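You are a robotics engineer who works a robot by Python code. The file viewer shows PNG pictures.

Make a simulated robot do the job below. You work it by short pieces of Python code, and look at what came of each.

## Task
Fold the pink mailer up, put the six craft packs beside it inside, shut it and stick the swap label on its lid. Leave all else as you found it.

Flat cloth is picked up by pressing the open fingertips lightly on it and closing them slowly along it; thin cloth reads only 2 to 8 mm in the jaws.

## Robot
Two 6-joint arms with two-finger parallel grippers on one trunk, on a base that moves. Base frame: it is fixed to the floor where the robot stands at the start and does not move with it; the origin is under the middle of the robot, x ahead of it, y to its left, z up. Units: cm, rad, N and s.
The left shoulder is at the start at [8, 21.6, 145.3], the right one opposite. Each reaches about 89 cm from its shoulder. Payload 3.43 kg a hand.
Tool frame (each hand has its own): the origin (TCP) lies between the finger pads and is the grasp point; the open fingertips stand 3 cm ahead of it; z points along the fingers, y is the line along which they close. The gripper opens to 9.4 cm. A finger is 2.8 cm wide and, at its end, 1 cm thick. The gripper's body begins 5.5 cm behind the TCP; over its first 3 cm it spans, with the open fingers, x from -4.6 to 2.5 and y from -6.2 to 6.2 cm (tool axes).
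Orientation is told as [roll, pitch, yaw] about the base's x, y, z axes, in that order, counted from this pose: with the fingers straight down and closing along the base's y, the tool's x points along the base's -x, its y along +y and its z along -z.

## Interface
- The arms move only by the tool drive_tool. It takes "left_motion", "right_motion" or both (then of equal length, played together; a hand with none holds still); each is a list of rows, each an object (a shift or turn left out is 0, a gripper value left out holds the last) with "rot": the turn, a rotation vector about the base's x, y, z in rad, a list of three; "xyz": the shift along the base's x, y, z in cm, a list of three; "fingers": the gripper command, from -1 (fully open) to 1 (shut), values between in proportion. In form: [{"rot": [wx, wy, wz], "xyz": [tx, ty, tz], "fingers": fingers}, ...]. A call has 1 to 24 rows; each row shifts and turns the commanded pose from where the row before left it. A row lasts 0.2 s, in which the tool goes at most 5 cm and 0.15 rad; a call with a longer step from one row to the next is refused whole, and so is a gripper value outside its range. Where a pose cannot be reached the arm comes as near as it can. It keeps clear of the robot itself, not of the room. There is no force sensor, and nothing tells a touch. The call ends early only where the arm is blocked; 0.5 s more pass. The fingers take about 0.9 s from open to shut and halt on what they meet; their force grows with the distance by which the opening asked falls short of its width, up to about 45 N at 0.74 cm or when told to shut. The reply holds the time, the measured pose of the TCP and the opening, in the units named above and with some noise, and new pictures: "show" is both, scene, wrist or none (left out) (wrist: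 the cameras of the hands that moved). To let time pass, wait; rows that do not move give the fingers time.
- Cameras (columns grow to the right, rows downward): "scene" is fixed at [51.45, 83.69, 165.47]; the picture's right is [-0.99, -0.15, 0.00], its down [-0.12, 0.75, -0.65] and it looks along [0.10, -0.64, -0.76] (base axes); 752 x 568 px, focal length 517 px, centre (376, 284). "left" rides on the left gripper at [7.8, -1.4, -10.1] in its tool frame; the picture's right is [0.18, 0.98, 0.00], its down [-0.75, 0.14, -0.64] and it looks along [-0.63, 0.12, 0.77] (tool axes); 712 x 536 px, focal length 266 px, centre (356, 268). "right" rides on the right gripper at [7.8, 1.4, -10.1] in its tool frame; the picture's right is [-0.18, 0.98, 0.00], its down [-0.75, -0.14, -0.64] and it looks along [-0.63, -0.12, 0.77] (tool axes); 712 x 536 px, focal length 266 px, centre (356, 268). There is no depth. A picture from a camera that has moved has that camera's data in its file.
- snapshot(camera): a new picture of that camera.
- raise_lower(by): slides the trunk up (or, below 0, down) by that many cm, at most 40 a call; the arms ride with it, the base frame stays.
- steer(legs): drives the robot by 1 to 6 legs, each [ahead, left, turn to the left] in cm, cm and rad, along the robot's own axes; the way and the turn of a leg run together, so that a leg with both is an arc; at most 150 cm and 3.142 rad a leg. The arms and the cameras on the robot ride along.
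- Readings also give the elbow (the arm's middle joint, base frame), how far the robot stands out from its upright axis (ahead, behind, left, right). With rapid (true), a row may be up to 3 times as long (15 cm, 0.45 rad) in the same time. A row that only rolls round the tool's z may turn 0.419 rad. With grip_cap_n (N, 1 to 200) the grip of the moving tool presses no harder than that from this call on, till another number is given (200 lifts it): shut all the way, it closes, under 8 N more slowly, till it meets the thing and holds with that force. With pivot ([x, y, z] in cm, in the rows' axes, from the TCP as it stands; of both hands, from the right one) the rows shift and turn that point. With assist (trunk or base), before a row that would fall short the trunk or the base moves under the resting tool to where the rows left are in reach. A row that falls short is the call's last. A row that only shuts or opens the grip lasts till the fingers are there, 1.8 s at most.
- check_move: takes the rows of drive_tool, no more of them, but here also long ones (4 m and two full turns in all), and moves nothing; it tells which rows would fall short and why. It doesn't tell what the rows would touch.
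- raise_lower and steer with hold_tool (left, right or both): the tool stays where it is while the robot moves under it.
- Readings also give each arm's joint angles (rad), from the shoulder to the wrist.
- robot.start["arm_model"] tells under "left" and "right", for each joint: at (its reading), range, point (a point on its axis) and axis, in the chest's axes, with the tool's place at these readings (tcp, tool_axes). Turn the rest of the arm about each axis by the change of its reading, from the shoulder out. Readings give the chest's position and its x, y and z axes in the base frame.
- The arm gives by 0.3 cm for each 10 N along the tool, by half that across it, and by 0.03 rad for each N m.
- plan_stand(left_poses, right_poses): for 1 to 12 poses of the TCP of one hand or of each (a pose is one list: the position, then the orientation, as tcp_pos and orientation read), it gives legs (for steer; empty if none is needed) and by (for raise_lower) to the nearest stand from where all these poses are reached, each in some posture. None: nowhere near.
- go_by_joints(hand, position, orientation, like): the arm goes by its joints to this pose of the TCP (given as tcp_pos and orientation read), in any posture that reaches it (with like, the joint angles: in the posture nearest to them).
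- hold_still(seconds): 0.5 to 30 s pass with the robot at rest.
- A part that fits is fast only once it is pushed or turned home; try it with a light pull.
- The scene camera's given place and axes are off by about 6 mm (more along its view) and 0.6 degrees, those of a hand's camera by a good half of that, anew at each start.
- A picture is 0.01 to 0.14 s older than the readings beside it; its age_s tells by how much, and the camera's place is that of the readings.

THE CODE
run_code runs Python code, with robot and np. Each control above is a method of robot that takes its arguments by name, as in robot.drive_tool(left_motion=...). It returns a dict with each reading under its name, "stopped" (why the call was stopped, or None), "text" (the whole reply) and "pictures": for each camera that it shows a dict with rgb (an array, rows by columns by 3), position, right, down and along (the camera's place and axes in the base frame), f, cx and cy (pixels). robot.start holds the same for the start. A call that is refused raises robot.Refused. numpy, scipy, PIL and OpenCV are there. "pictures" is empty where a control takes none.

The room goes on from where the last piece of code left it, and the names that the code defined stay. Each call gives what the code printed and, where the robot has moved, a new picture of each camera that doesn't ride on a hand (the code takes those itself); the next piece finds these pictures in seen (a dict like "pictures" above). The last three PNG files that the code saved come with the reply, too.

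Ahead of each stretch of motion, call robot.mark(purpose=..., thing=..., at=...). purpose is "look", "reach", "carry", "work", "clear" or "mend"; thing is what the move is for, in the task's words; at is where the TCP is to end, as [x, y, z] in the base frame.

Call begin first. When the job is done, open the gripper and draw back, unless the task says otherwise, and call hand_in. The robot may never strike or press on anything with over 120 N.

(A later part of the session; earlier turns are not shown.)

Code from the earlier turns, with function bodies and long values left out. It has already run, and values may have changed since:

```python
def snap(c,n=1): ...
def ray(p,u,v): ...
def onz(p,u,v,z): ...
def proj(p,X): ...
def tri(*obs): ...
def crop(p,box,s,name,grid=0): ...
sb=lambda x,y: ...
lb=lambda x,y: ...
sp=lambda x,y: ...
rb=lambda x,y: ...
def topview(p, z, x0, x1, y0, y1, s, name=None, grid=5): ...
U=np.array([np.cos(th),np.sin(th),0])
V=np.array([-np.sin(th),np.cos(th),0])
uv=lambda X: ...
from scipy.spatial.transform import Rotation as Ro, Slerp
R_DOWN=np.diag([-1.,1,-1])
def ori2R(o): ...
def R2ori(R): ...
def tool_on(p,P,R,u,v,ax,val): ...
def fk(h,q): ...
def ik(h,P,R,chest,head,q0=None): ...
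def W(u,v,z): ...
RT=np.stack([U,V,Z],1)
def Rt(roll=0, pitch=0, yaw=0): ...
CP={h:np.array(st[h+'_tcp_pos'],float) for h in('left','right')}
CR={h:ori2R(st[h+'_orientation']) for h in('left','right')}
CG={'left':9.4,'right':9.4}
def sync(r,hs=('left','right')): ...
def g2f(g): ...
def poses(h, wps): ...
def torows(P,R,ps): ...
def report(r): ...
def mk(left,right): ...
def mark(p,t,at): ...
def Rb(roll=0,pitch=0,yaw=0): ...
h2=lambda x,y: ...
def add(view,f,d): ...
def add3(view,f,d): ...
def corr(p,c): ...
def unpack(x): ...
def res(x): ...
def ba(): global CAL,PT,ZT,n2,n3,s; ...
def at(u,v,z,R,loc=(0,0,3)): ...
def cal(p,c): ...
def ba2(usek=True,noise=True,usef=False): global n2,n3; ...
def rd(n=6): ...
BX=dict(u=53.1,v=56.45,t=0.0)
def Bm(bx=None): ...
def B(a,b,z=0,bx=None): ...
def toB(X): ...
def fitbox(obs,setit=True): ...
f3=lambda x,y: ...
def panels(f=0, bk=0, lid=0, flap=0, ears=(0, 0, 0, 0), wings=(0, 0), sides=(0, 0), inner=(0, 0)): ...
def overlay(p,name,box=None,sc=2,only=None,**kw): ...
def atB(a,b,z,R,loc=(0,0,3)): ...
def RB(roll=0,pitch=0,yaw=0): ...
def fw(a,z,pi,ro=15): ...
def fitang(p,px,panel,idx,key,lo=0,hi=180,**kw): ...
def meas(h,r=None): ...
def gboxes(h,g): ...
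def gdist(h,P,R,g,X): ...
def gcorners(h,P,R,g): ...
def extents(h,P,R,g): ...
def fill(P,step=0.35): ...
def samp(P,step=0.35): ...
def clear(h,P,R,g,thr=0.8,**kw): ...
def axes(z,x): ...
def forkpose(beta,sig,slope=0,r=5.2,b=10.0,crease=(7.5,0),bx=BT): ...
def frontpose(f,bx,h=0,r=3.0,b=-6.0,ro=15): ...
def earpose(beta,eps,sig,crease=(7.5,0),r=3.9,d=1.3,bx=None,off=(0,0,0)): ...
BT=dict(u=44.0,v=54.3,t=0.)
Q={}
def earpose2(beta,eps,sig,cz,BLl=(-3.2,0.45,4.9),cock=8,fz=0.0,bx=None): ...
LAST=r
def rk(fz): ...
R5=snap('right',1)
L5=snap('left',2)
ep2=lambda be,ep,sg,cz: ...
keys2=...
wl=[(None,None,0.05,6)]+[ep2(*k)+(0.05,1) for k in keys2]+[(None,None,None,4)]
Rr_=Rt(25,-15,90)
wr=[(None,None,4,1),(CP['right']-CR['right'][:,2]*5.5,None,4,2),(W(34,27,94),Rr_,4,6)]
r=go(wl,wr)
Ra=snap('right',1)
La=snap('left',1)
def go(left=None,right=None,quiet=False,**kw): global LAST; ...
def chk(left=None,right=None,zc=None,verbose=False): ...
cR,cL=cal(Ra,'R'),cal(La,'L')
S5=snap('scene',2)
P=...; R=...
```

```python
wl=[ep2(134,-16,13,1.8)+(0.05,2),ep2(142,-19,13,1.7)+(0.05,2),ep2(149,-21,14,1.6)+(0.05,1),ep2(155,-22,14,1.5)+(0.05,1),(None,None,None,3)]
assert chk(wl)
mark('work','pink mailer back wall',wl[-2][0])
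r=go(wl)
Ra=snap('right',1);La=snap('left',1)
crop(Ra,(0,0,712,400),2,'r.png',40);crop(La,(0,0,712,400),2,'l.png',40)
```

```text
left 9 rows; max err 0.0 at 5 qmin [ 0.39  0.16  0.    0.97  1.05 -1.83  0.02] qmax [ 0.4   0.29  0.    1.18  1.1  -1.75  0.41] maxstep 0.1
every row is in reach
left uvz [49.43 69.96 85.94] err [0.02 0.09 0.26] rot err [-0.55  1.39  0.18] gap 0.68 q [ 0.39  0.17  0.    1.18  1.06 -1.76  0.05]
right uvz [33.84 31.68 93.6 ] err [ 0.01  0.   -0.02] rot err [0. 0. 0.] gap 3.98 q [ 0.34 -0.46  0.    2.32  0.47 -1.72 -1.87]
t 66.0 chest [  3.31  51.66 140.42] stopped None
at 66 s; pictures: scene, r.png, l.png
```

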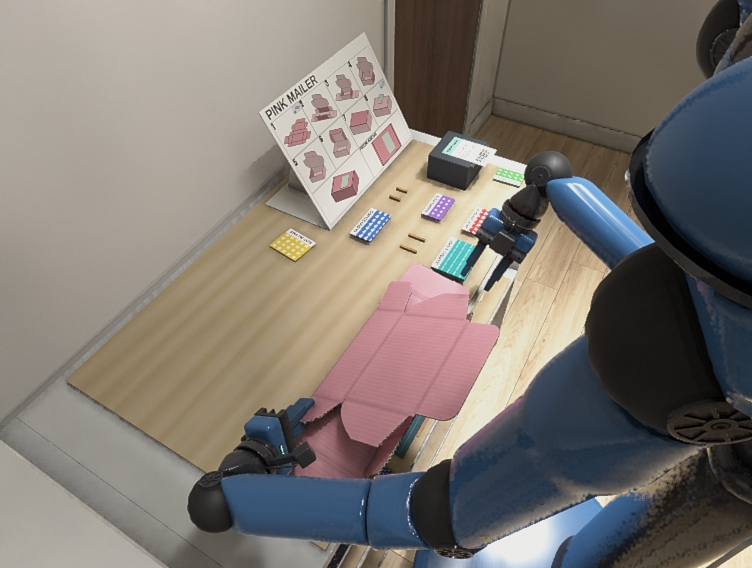

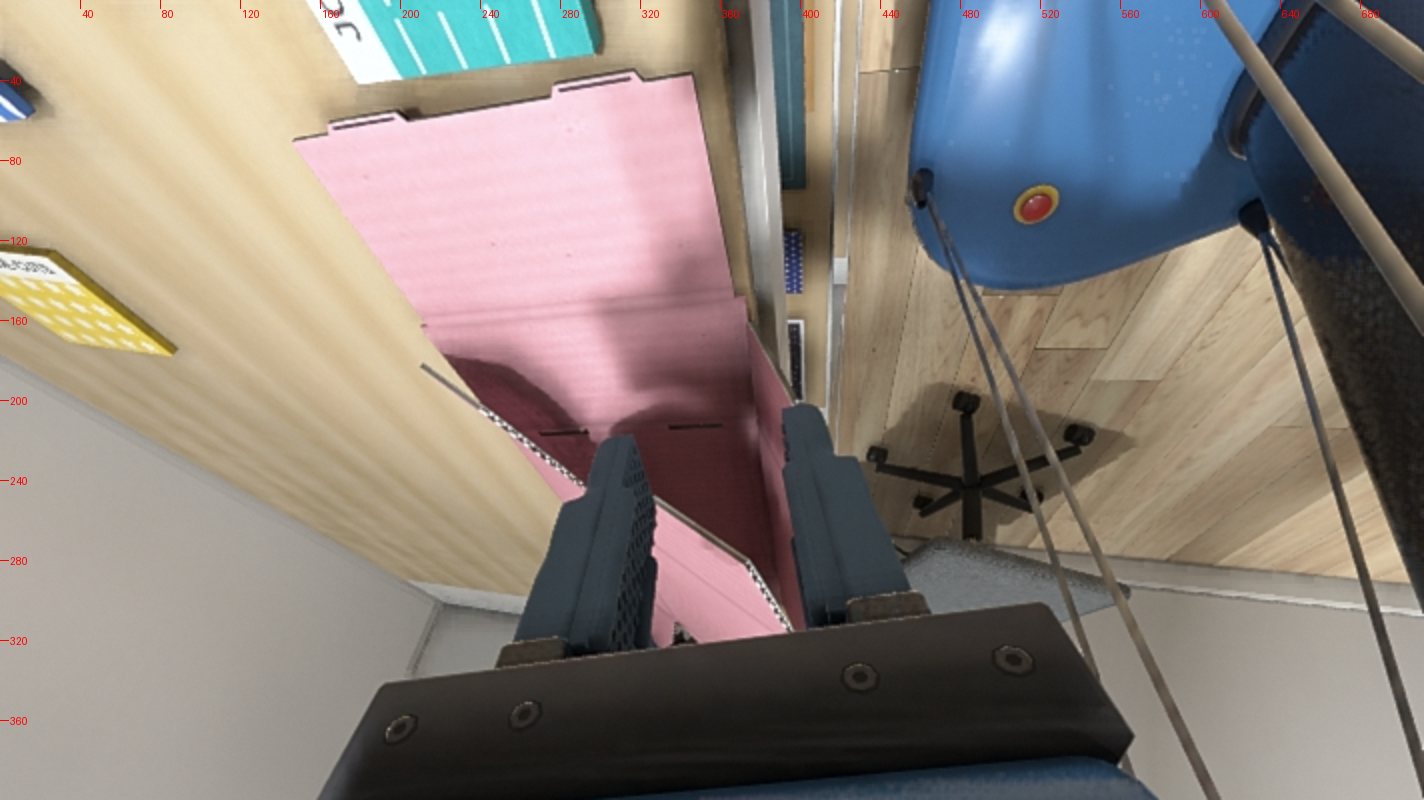

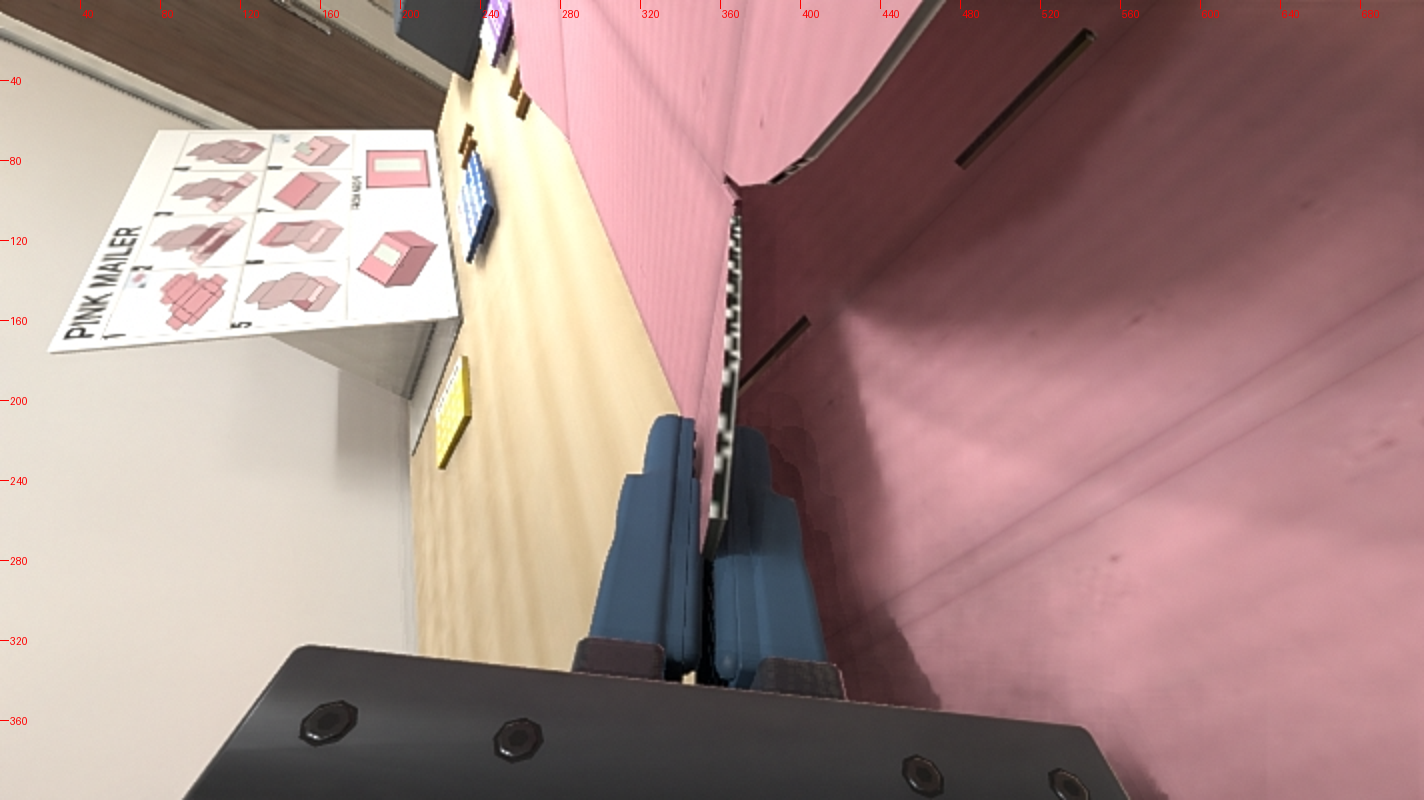

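```python
keys3=[(142,-19,13,1.6),(128,-13,13,1.5),(114,-7,14,1.3),(100,-1,15,1.0),(88,4,16,0.7),(82,6,16,0.5)]
for k in keys3[2:]: print(k,extents('left',*ep2(*k),0.7))
wl=[ep2(*k)+(0.05,2) for k in keys3]
Pr,Rr_=frontpose(76,BT,0,r=8.5,b=-6.5)
wr=[(None,None,4,7),(Pr,Rr_,6,6)]
assert chk(wl,wr)
mark('work','pink mailer back wall',wl[-1][0])
r=go(wl,wr)
R5=snap('right',1);L5=snap('left',1)
crop(R5,(0,0,712,400),2,'r.png',40);crop(L5,(0,0,712,400),2,'l.png',40)
```

```text
(114, -7, 14, 1.3) low 1.2 bbox7, vmax 95.2 wrist8
(100, -1, 15, 1.0) low 0.9 bbox7, vmax 94.9 wrist8
(88, 4, 16, 0.7) low 1.0 bbox7, vmax 95.0 wrist8
(82, 6, 16, 0.5) low 0.7 bbox7, vmax 95.1 wrist8
left 13 rows; max err 0.0 at 11 qmin [ 0.39  0.21  0.    0.78  1.06 -1.83  0.12] qmax [ 0.41  0.34  0.    1.11  1.17 -1.74  1.2 ] maxstep 0.13
right 13 rows; max err 0.0 at 9 qmin [-0.59 -0.5   0.    2.26  0.09 -1.72 -1.87] qmax [ 0.34 -0.39  0.    2.34  0.47 -1.51 -1.01] maxstep 0.17
every row is in reach
left uvz [51.67 70.2  84.7 ] err [ 0.1  -0.05 -0.07] rot err [ 0.4  -0.16 -0.42] gap 0.64 q [ 0.4   0.33  0.    0.82  1.16 -1.74  1.2 ]
right uvz [33.67 46.98 92.21] err [ 0.02 -0.05  0.09] rot err [-0.1  -0.14 -0.15] gap 5.99 q [-0.58 -0.39  0.    2.26  0.09 -1.53 -1.01]
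t 70.6 chest [  3.3   51.64 140.42] stopped None
at 71 s; pictures: scene, r.png, l.png
```

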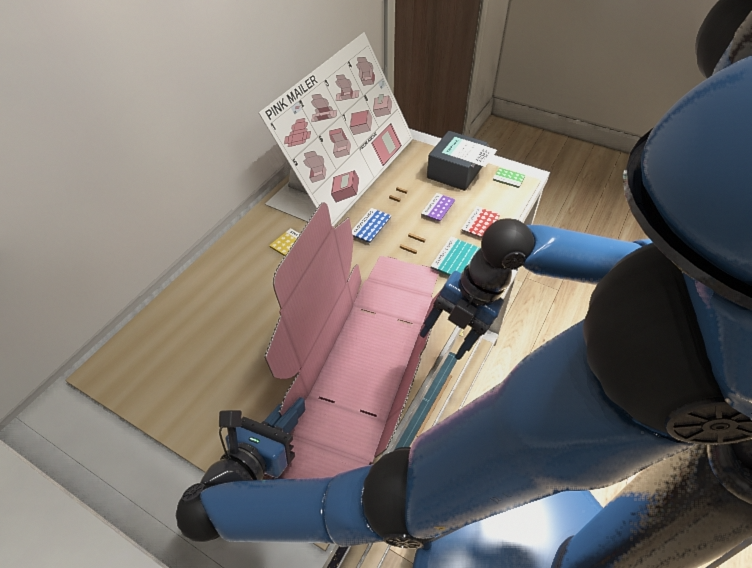

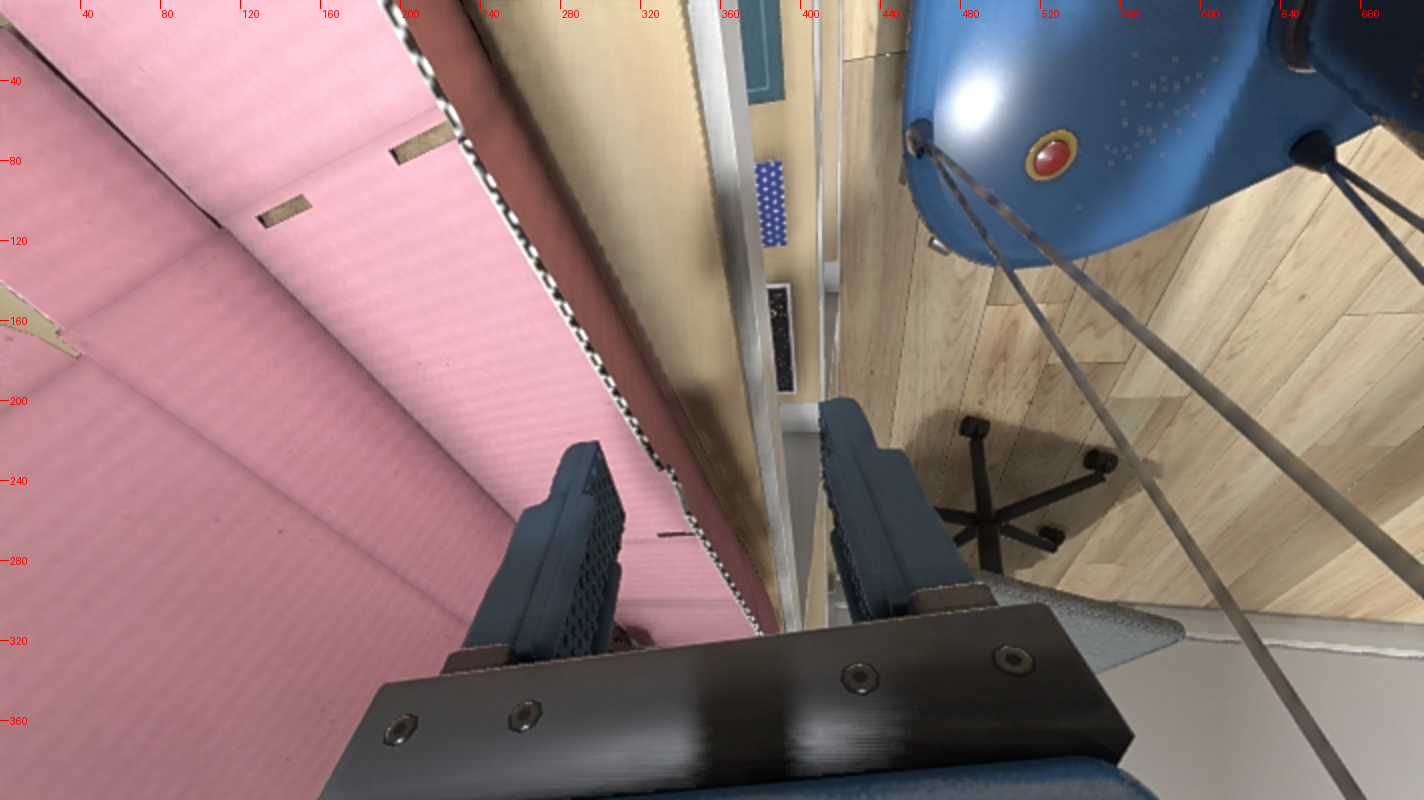

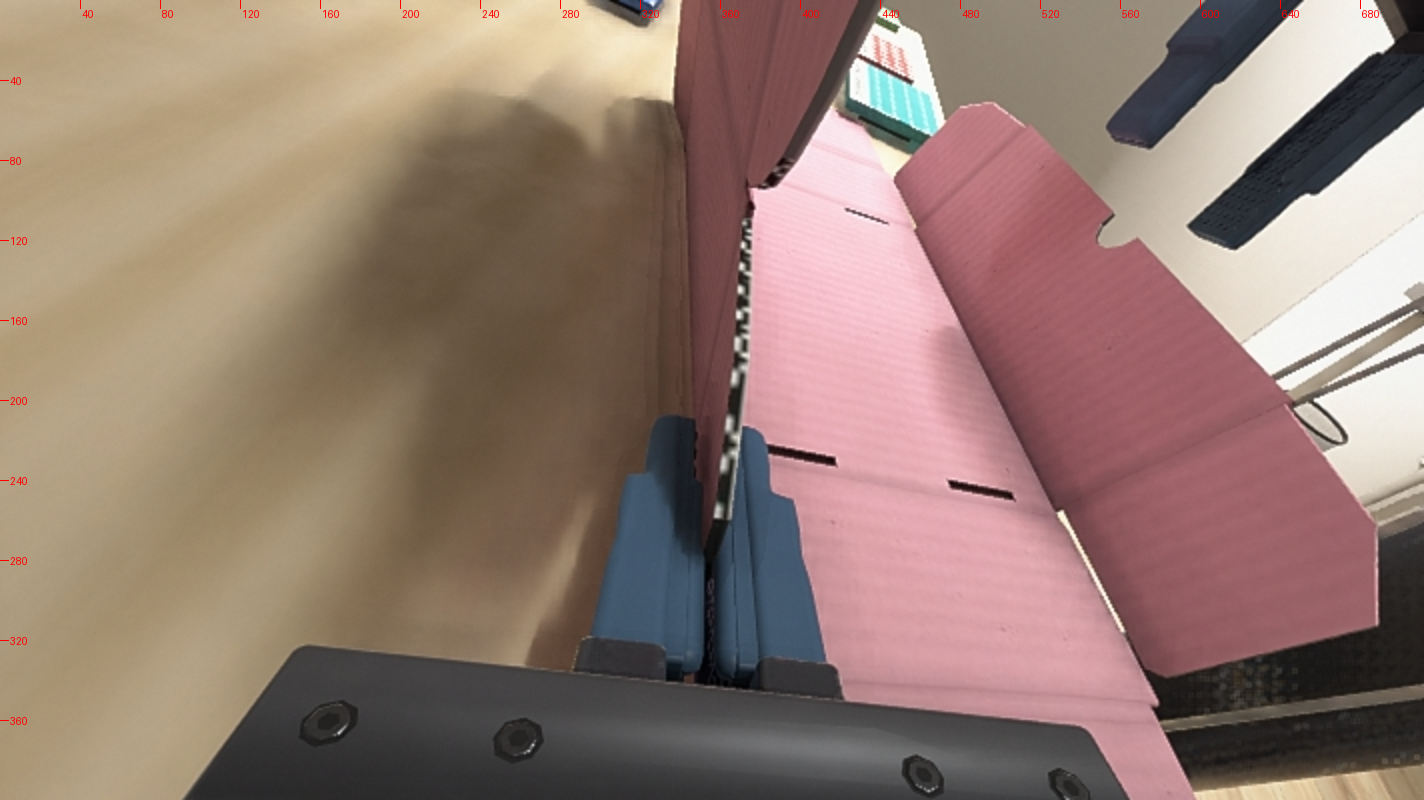

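```python
cR,cL=cal(R5,'R'),cal(L5,'L');S5=snap('scene',2);cS=cal(S5,'S')
BX.update(u=46,v=53,t=12)
fitbox([(cR,'slRB',h2(285,211)),(cR,'BR',h2(221,228)),(cL,'slRF',h2(866,216)),(cL,'slLF',h2(981,490)),(cL,'FL',h2(1057,511)),(cL,'FR',h2(916,232))])
for k,a,b in [('nR',(668,467),(1114,215)),('nL',(688,512),(1138,238))]:
    X,e=tri((cR,*h2(*a)),(cL,*h2(*b)));print(k,toB(X),e)
print(fitang(cL,h2(1290,405),'front',5,lambda a:dict(f=a)))
overlay(cS,'s.png',(200,180,480,480),4,f=70,bk=82)
```

```text
box [46.04 52.36 13.19] res [-0.8 -1.9  1.7 -0.2 -0.1 -0.5  0.9  4.8 -1.1  3.2 -1.1 -2.4]
nR [-9.85 -0.78  7.  ] [array([-0.5, -0.3]), array([0.4, 0.2])]
nL [-9.58  1.46  7.18] [array([-0.5, -0.3]), array([0.5, 0.2])]
(np.float64(9.443763890541279), np.float64(70.5))
at 71 s; pictures: s.png
```

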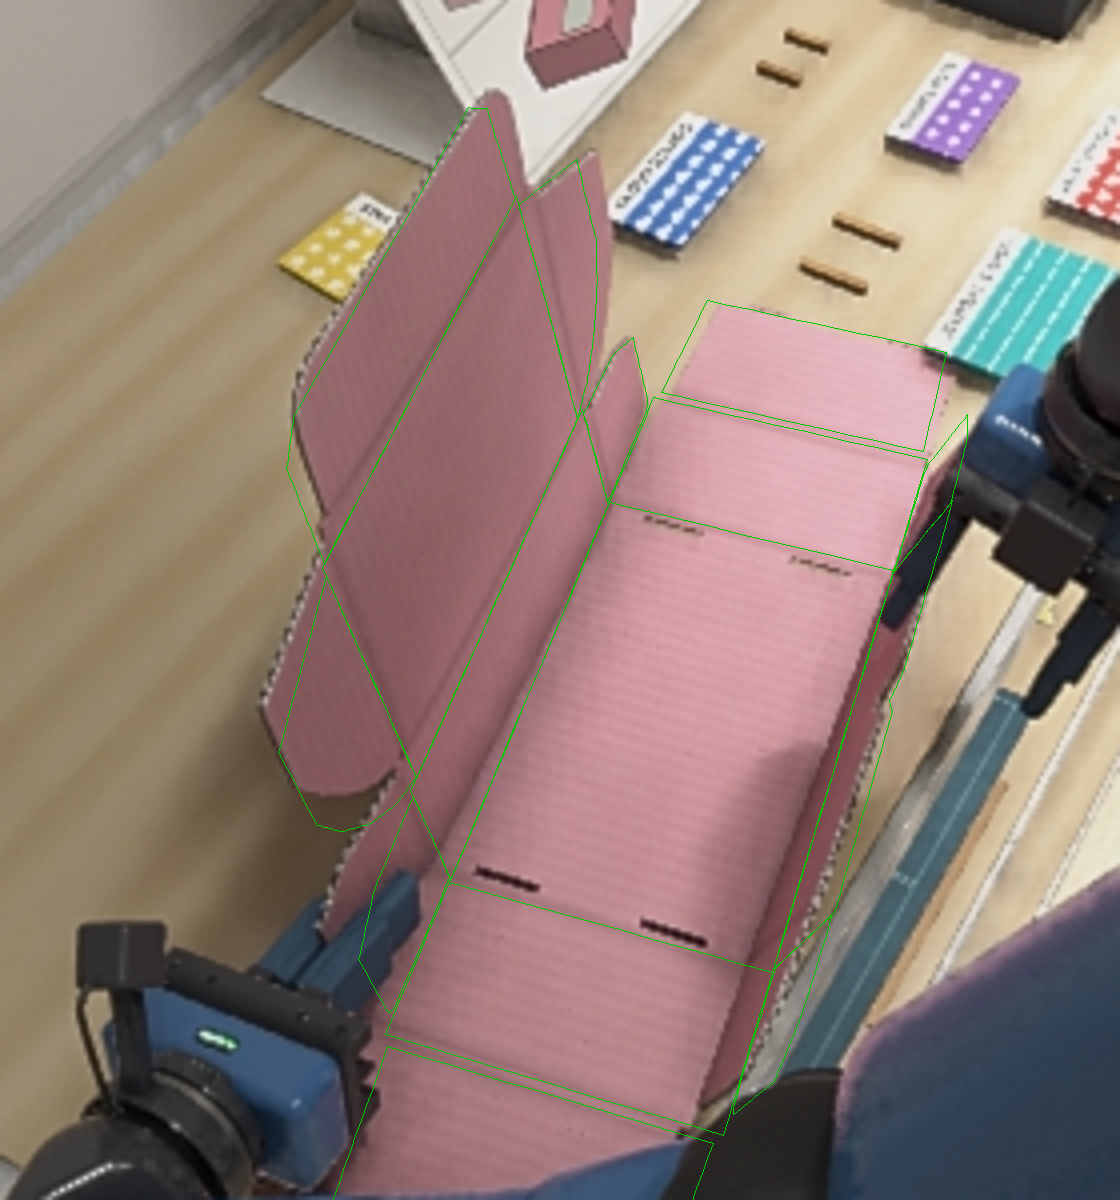

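```python
BX.update(u=46.1,v=52.7,t=12.6)
BT=dict(u=45.0,v=54.3,t=0.)
FP=dict(r=2.3,b=-0.6,ro=24)
Pa,Ra_=frontpose(72,BX,0,**FP)
Pb,Rb2=frontpose(78,BT,0.05,**FP)
print(uv(CP['left']+CR['left']@[0,0,3]),np.degrees(Ro.from_matrix(RT.T@CR['left']@R_DOWN.T).as_euler('zxy')))
RS=Rt(-38,10,0)
Rl1=Rt(-44,8,92)
wl=[(None,None,5,4),(at(52.8,74.3,86,Rl1),Rl1,5,6),(at(57,75,86,RS),RS,0,12)]
wr=[(Pa-Ra_[:,2]*6.2,Ra_,6,3),(Pa,Ra_,6,3),(None,None,0,5),(None,None,0,2),(Pb,Rb2,0,7)]
for P,R,g in poses('left',wl)[4::3]: print(extents('left',P,R,g),clear('left',P,R,g,f=72,bk=76))
print(clear('right',Pa,Ra_,0.7,f=72,bk=76))
chk(wl,wr)
```

```text
[51.75 67.38 83.91] [110.87 -72.94 -12.03]
low 1.5 f-13, vmax 95.7 wrist8 []
low 2.7 f-13, vmax 96.5 wrist8 ['eBL-f+1 0.6']
low 4.0 f-13, vmax 96.3 wrist8 []
low 4.0 f+10, vmax 96.8 wrist8 []
low 4.0 f+10, vmax 96.6 wrist8 []
low 4.1 f+10, vmax 95.7 wrist8 []
['front-f+1 0.4', 'front-f-1 0.3']
left 22 rows; max err 0.0 at 6 qmin [ 0.33  0.31  0.    0.81  0.6  -1.9  -0.2 ] qmax [ 0.41  0.48  0.    1.2   1.16 -1.74  1.39] maxstep 0.13
right 22 rows; max err 0.0 at 5 qmin [-0.59 -0.39  0.    1.96  0.19 -1.48 -1.53] qmax [-0.3  -0.28  0.    2.24  0.39 -1.28 -1.05] maxstep 0.18
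every row is in reach
at 71 s; pictures: scene
```

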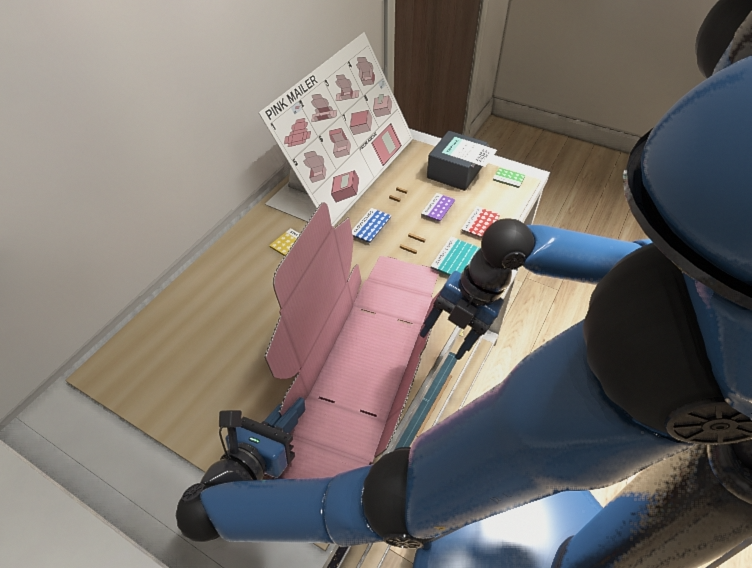

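```python
def extents(h,P,R,g):
    c=gcorners(h,P,R,g);c={k:v for k,v in c.items() if not k.startswith('wrist')};w=P-20.5*R[:,2]
    lo=min([(v[:,2].min(),k) for k,v in c.items()]+[(w[2]-4.4,'ball')]);hv=max([((v@V).max(),k) for k,v in c.items()]+[(w@V+4.4,'ball')])
    return 'low %.1f %s, vmax %.1f %s'%(lo[0]-80.93,lo[1],hv[0],hv[1])
mark('reach','pink mailer front wall',Pb)
r=go(wl,wr)
R5=snap('right',1);L5=snap('left',1)
crop(R5,(0,0,712,400),2,'r.png',40);crop(L5,(0,0,712,400),2,'l.png',40)
```

```text
left uvz [57.44 76.78 88.09] err [ 0.03 -0.06 -0.24] rot err [ 0.24 -1.    0.39] gap 0.0 q [ 0.33  0.47  0.    1.04  0.6  -1.84 -0.19]
right uvz [36.32 52.36 86.02] err [-0.05 -0.12 -0.02] rot err [ 0.03 -0.44 -0.28] gap 0.71 q [-0.58 -0.29  0.    1.97  0.24 -1.28 -1.05]
t 75.4 chest [  3.32  51.63 140.42] stopped None
at 75 s; pictures: scene, r.png, l.png
```

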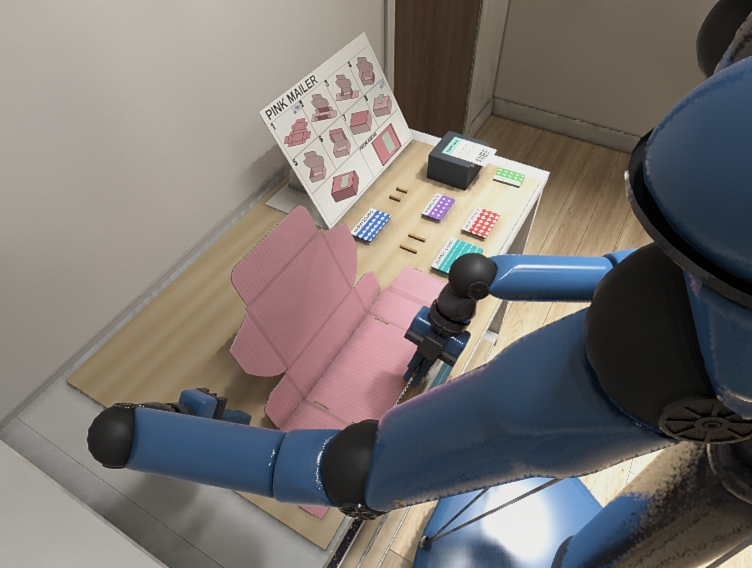

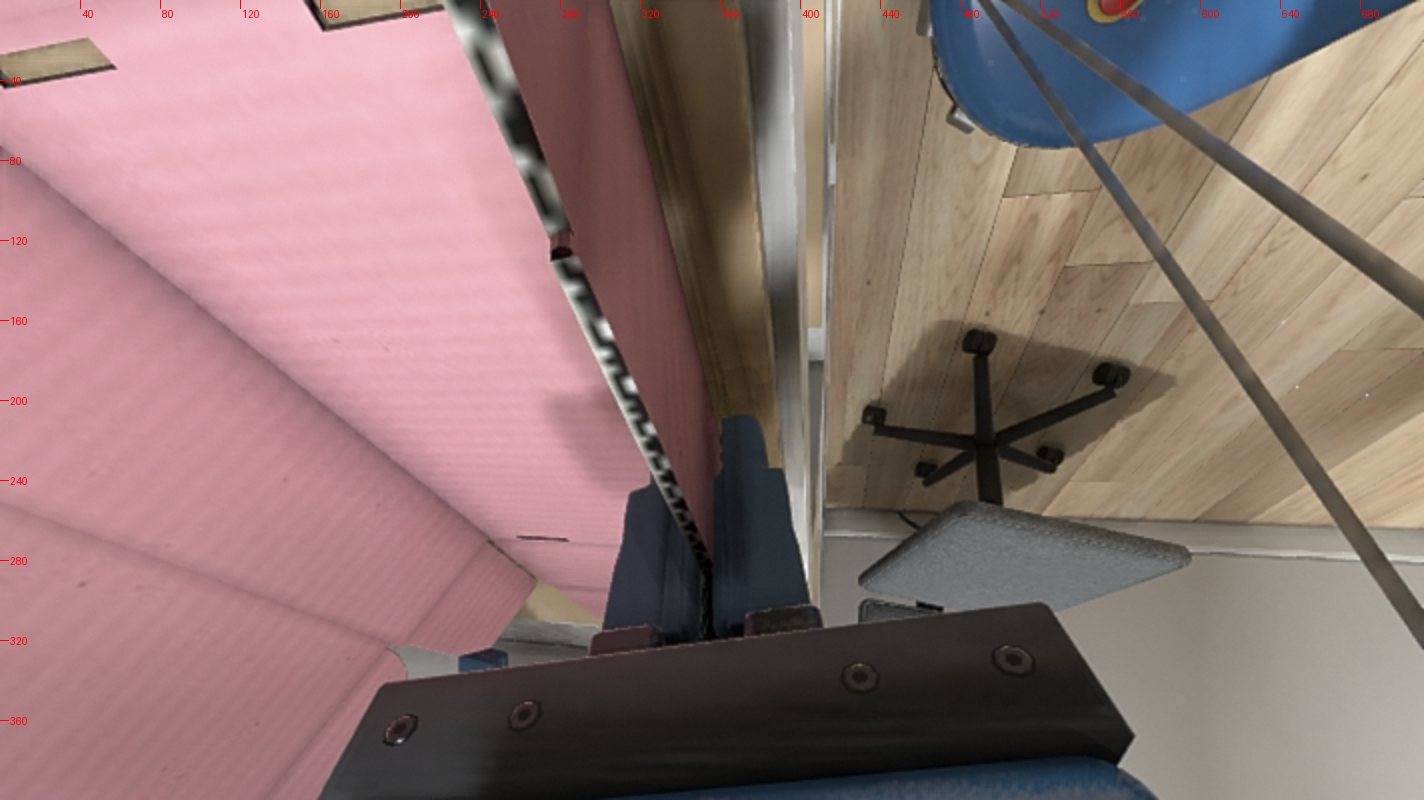

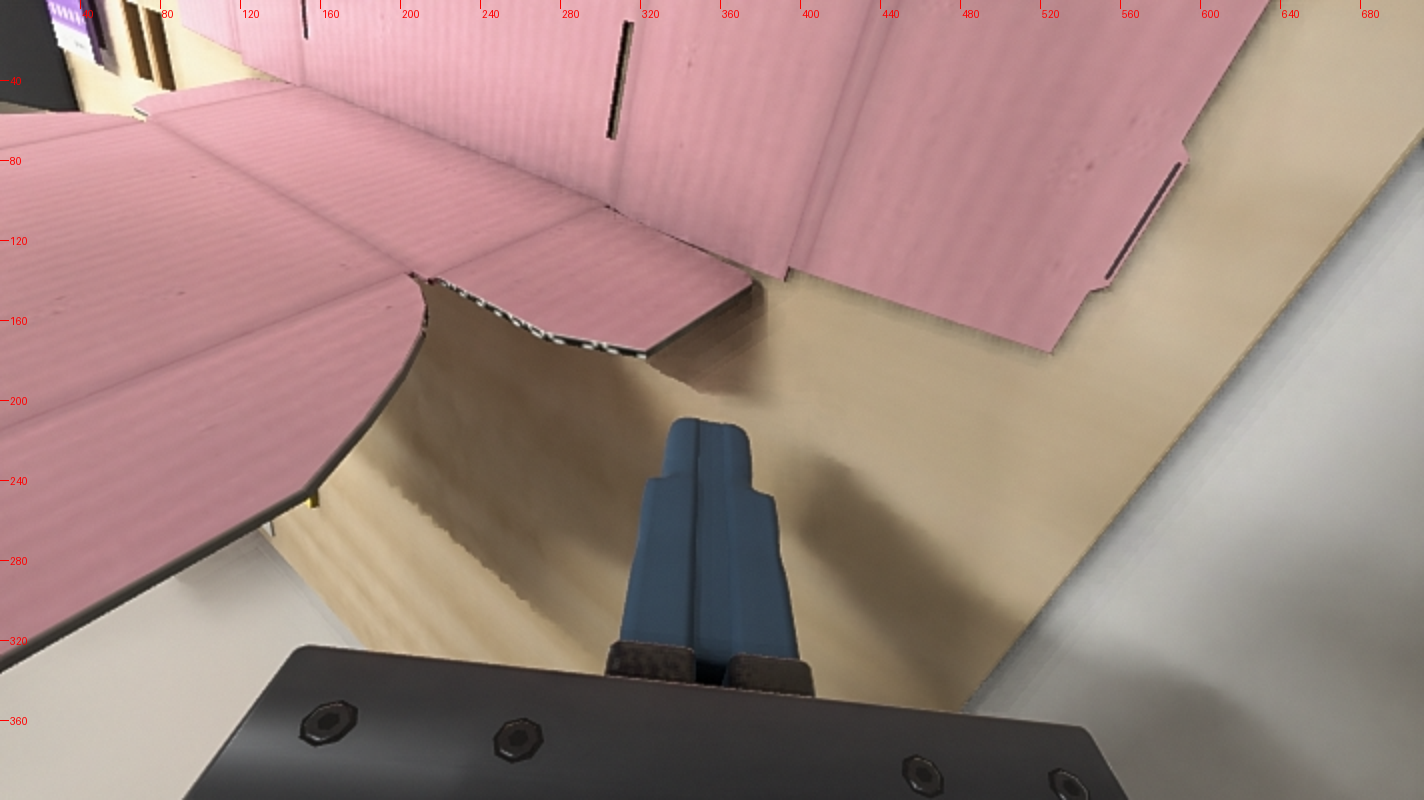

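```python
cR,cL=cal(R5,'R'),cal(L5,'L');S5=snap('scene',2);cS=cal(S5,'S')
BX.update(BT)
fitbox([(cR,'slRB',h2(55,62)),(cR,'slLB',h2(542,538)),(cL,'slLB',h2(620,80)),(cL,'BL',h2(607,207)),(cL,(6.8,26.3),h2(1052,352)),(cL,(7.5,18.65),h2(785,279))])
print('back',fitang(cL,h2(431,281),'back',2,lambda a:dict(bk=a)))
bk=fitang(cL,h2(431,281),'back',2,lambda a:dict(bk=a))[1]
print('ear',fitang(cL,h2(647,352),'eBL',3,lambda a:dict(bk=bk,ears=(0,0,0,a)),-40,60))
print('lid',fitang(cL,h2(305,487),'wL',4,lambda a:dict(bk=bk,lid=a),-40,40))
overlay(cL,'l.png',(0,0,712,400),2,f=78,bk=bk);overlay(cS,'s.png',(200,180,480,480),4,f=78,bk=bk)
```

```text
box [44.65 54.48 -0.29] res [ 0.2 -0.8  1.9  0.8  2.2  1.7  2.8  2.  -0.9 -0.9  0.3 -0.3]
back (np.float64(0.06899229930372067), np.float64(66.5))
ear (np.float64(1.229943847293295), np.float64(-3.0))
lid (np.float64(2.5218935269392904), np.float64(0.5))
at 75 s; pictures: l.png, s.png
```

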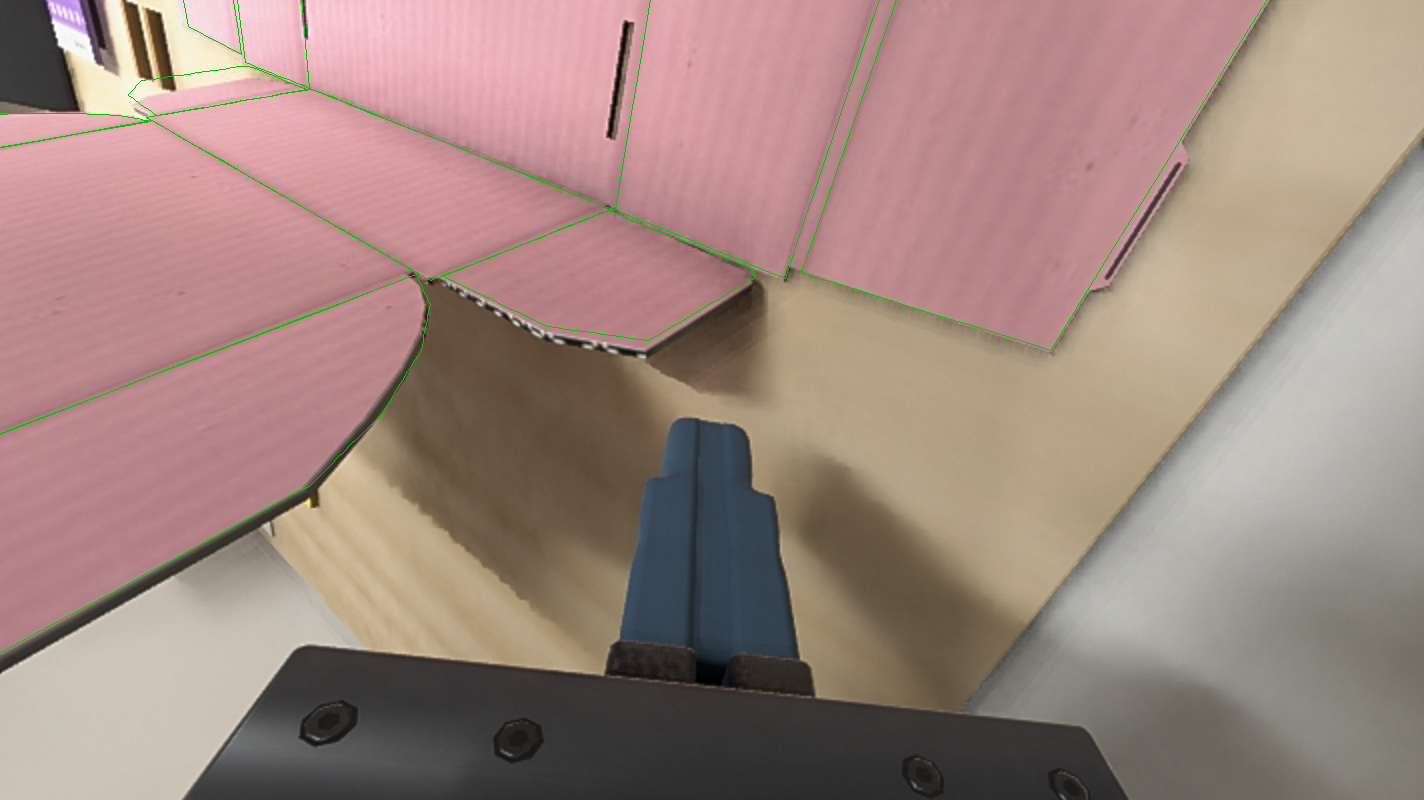

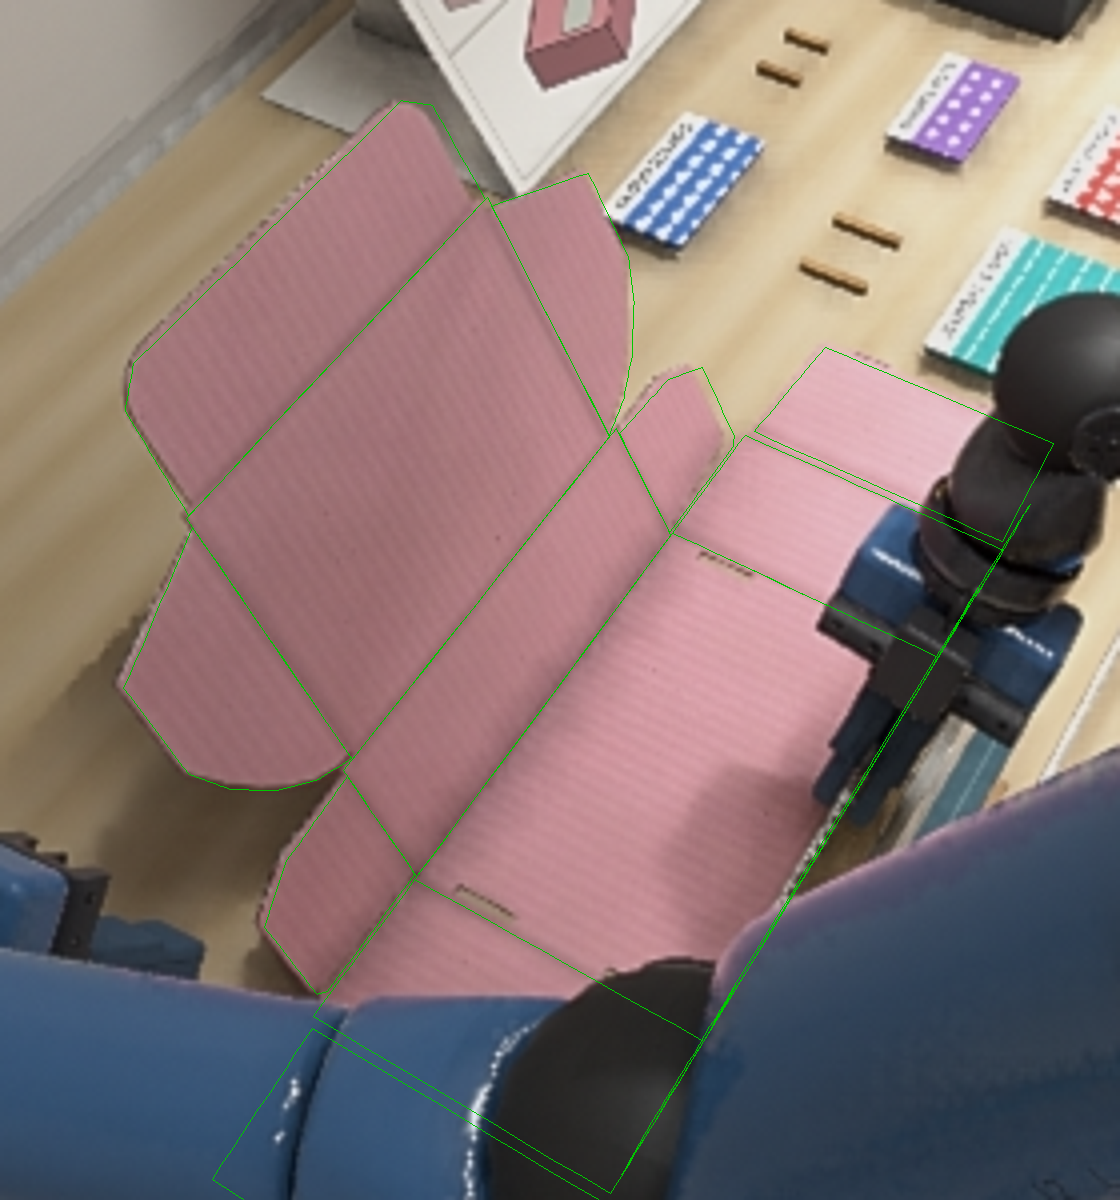

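```python
def stickpose(which,sg,wall,eps,R,d=5.0,r=2.6,extra=0.0):
    # closed fingers touching the outer face of an ear at angle eps
    w,e=np.radians([wall,eps]);s_=1 if which=='B' else -1
    rh=np.array([s_*np.cos(w),0,np.sin(w)]);nh=np.array([-s_*np.sin(w),0,np.cos(w)]);bh=np.array([0,sg*1.,0])
    eh=bh*np.cos(e)+nh*np.sin(e);en=nh*np.cos(e)-bh*np.sin(e)
    o,Rb_=Bm();C=o+Rb_@(np.array([s_*7.5,sg*11.05,0])+r*rh+d*eh-(0.19+extra)*en);N=Rb_@en
    cs=np.array([[x,y,0] for x in(-1.4,1.4) for y in(-0.8,0.8)])@R.T
    tip=C-N*(cs@N).max()
    return tip-R@[0,0,3],R
def pushed(h,P,R,g,panel,key,start,**kw):
    o,Rb_=Bm()
    for a in np.arange(start,185,2.):
        k=dict(kw);k.update(key(a));X=o+samp(panels(**k)[panel],0.3)@Rb_.T;dd=gdist(h,P,R,g,X)
        if min(dd.values())>0.15: return a,min(dd,key=dd.get),k
    return None,None,k
pathB=[]
for eps,ro,pi,d,r_,ex in[(-3,-38,12,5.2,3.2,0.8),(20,-38,10,5,2.9,0),(45,-37,6,5,2.5,0),(70,-36,2,5,2.2,0),(95,-34,-2,5,2,0),(120,-32,-6,5,2,0),(145,-30,-8,5,2,0),(168,-28,-10,5,2,0)]:
    P,R=stickpose('B',1,66.5,eps,RB(ro,pi,0),d,r_,ex);pathB.append((P,R))
    a,part,k=pushed('left',P,R,0,'eBL',lambda a:dict(ears=(0,0,0,a)),eps-14,f=78,bk=66.5)
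    print(eps,toB(P+R@[0,0,3]),'->',a,part,extents('left',P,R,0),[c for c in clear('left',P,R,0,1.2,**k) if not c.startswith('eBL-f')])
pathF=[]
for eps,ro,pi,d,r_,ex in[(0,-34,-16,5.2,3,1.0),(22,-34,-16,5,2.9,0),(45,-34,-15,5,2.7,0),(70,-34,-14,5,2.5,0),(95,-32,-12,5,2.5,0),(120,-30,-10,5,2.5,0),(145,-28,-8,5,2.5,0),(168,-26,-6,5,2.5,0)]:
    P,R=stickpose('F',1,78,eps,RB(ro,pi,0),d,r_,ex);pathF.append((P,R))
    a,part,k=pushed('left',P,R,0,'eFL',lambda a:dict(ears=(0,a,0,80)),eps-14,f=78,bk=66.5)
    print(eps,toB(P+R@[0,0,3]),'->',a,part,extents('left',P,R,0),[c for c in clear('left',P,R,0,1.2,**k) if not c.startswith('eFL-f')])
```

```text
-3 [11.25 16.12  1.86] -> -5.0 f-1 low 1.2 f+10, vmax 89.4 ball ['wL-body 0.9']
20 [ 8.63 16.36  2.67] -> 22.0 f-1 low 2.0 f+10, vmax 89.6 ball ['wL-body 0.9']
45 [ 6.35 15.78  3.23] -> 47.0 f-1 low 2.7 f+10, vmax 88.8 ball []
70 [ 4.48 13.98  3.71] -> 72.0 f-1 low 3.3 f+10, vmax 86.6 ball []
95 [ 3.65 11.55  3.85] -> 97.0 f-1 low 3.5 f+10, vmax 83.6 ball []
120 [3.74 9.66 3.82] -> 122.0 f-1 low 3.3 f+10, vmax 81.0 ball []
145 [4.62 7.75 3.43] -> 145.0 f-1 low 2.9 f+10, vmax 78.4 ball []
168 [6.1  6.45 2.79] -> 168.0 f+1 low 2.3 f+10, vmax 76.3 ball ['back-f+1 1.0']
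0 [-10.68  16.25   2.39] -> -6.0 f+1 low 1.7 f+10, vmax 88.3 ball []
22 [-7.82 16.32  2.9 ] -> 22.0 f-1 low 2.2 f+10, vmax 88.4 ball []
45 [-5.73 15.74  3.14] -> 47.0 f-1 low 2.4 f+10, vmax 87.8 ball []
70 [-3.85 13.97  3.33] -> 72.0 f-1 low 2.7 f+10, vmax 86.0 ball []
95 [-3.06 11.6   3.5 ] -> 97.0 f-1 low 2.9 f+10, vmax 83.0 ball []
120 [-3.06  9.83  3.5 ] -> 122.0 f-1 low 3.0 f+10, vmax 80.5 ball []
145 [-3.84  7.94  3.33] -> 145.0 f-1 low 2.9 f+10, vmax 77.9 ball []
168 [-5.41  6.51  3.  ] -> 168.0 f-1 low 2.6 f+10, vmax 75.7 ball []
at 75 s; pictures: none, as the robot has not moved
```

```python
wl=[pathB[0]+(0,3)]+[p+(0,2 if i==0 else 1) for i,p in enumerate(pathB[1:])]+[(None,None,0,3)]
R1_=RB(-32,-10,0);R2_=RB(-32,-15,0)
wl2=[(atB(2.8,9,3.8,R1_),R1_,0,2),(atB(-1,14,3.8,R1_),R1_,0,2),(atB(-6,20.4,3.2,R2_),R2_,0,2),(atB(-10.8,19.8,2.7,R2_),R2_,0,2)]
assert chk(wl+wl2)
print(extents('left',*wl2[2][:3]))
mark('work','pink mailer back left ear',pathB[-1][0])
r=go(wl)
La=snap('left',1);Ra=snap('right',1)
mark('reach','pink mailer front left ear',wl2[-1][0])
r=go(wl2)
R5=snap('right',1);L5=snap('left',1)
crop(La,(0,0,712,400),2,'l0.png',40);crop(R5,(0,0,712,400),2,'r.png',40);crop(L5,(0,0,712,400),2,'l.png',40)
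```

```text
left 22 rows; max err 0.0 at 19 qmin [-0.03 -0.37  0.    0.97  0.48 -1.83 -0.67] qmax [ 0.67  0.47  0.    1.99  0.62 -1.51 -0.  ] maxstep 0.2
left hand would fall short: row 21, 22 (row 21: the arm would meet the robot's body; short by 1.3 cm and 0.0 rad; no clear posture reaches the last pose from here; it does with the base 0.0 cm ahead and 10.0 to the left; it does with the tool turned by [-0.087, 0.209, -0.14] rad about the base axes; with assist the robot looks for a place from which the rows are in reach)
Traceback (most recent call last):
  File "code56", line 5, in <module>
    assert chk(wl+wl2)
           ~~~^^^^^^^^
AssertionError
at 75 s; pictures: scene
```

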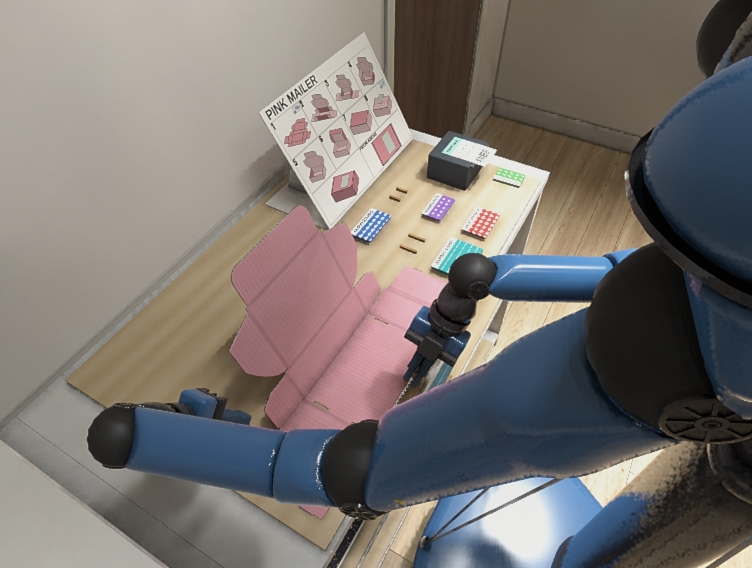

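```python
BX0=dict(BX);BX.update(u=BX0['u']+6)
pathF=[]
for eps,ro,pi,d,r_,ex in[(0,-30,-15,5.2,3,1.0),(22,-30,-15,5,2.9,0),(45,-30,-14,5,2.7,0),(70,-30,-13,5,2.5,0),(95,-30,-12,5,2.5,0),(120,-29,-10,5,2.5,0),(145,-28,-8,5,2.5,0),(168,-26,-6,5,2.5,0)]:
    pathF.append(stickpose('F',1,78,eps,RB(ro,pi,0),d,r_,ex))
R1_=RB(-30,-10,0);R2_=RB(-30,-15,0)
wl2=[(atB(2.8,9,3.8,R1_,)-U*6,R1_,0,2),(atB(-1,14.5,3.8,R1_)-U*6,R1_,0,2),(atB(-3,20.4,3.4,R2_)-U*5,R2_,0,2),(atB(-8.5,20.6,3.0,R2_)-U*1.5,R2_,0,2),(atB(-11,19.8,2.7,R2_),R2_,0,2)]
PRh=CP['right']+U*6
wr2=[(None,None,0,4),(PRh,None,0,5)]
BX.update(BX0)
assert chk(wl+wl2+[p+(0,1) for p in pathF],[(None,None,0,len(poses('left',wl)))]+wr2)
mark('work','pink mailer back left ear',pathB[-1][0])
r=go(wl)
La=snap('left',1);Ra=snap('right',1)
mark('reach','pink mailer front left ear',wl2[-1][0])
r=go(wl2,wr2);BX.update(u=BX0['u']+6)
R5=snap('right',1);L5=snap('left',1)
crop(La,(0,0,712,400),2,'l0.png',40);crop(R5,(0,0,712,400),2,'r.png',40);crop(L5,(0,0,712,400),2,'l.png',40)
```

```text
left 32 rows; max err 0.0 at 29 qmin [-0.05 -0.29  0.    0.97  0.45 -1.83 -0.52] qmax [ 0.52  0.47  0.    1.93  0.62 -1.51  0.07] maxstep 0.2
right 32 rows; max err 0.0 at 22 qmin [-0.59 -0.28  0.    1.83  0.25 -1.33 -1.15] qmax [-0.48 -0.14  0.    1.96  0.29 -1.28 -1.05] maxstep 0.03
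every row is in reach
left uvz [50.32 62.25 86.66] err [-0.02 -0.06  0.18] rot err [-0.25 -0.71  0.1 ] gap 0.0 q [-0.04  0.    0.    1.69  0.49 -1.49  0.  ]
right uvz [36.37 52.4  86.18] err [ 0.   -0.08  0.14] rot err [ 0.07 -0.28 -0.27] gap 0.71 q [-0.59 -0.29  0.    1.97  0.24 -1.28 -1.05]
t 78.2 chest [  3.18  51.78 140.39] stopped None
left uvz [38.95 75.83 86.28] err [-0.13 -0.01 -0.01] rot err [-0.19 -0.81  0.21] gap 0.0 q [ 0.52 -0.26  0.    1.91  0.59 -1.68 -0.53]
right uvz [42.16 52.29 86.23] err [-0.2  -0.19  0.19] rot err [ 0.08 -0.33 -0.06] gap 0.71 q [-0.47 -0.14  0.    1.84  0.29 -1.33 -1.16]
t 80.7 chest [  3.13  51.76 140.39] stopped None
at 81 s; pictures: scene, l0.png, r.png, l.png
```

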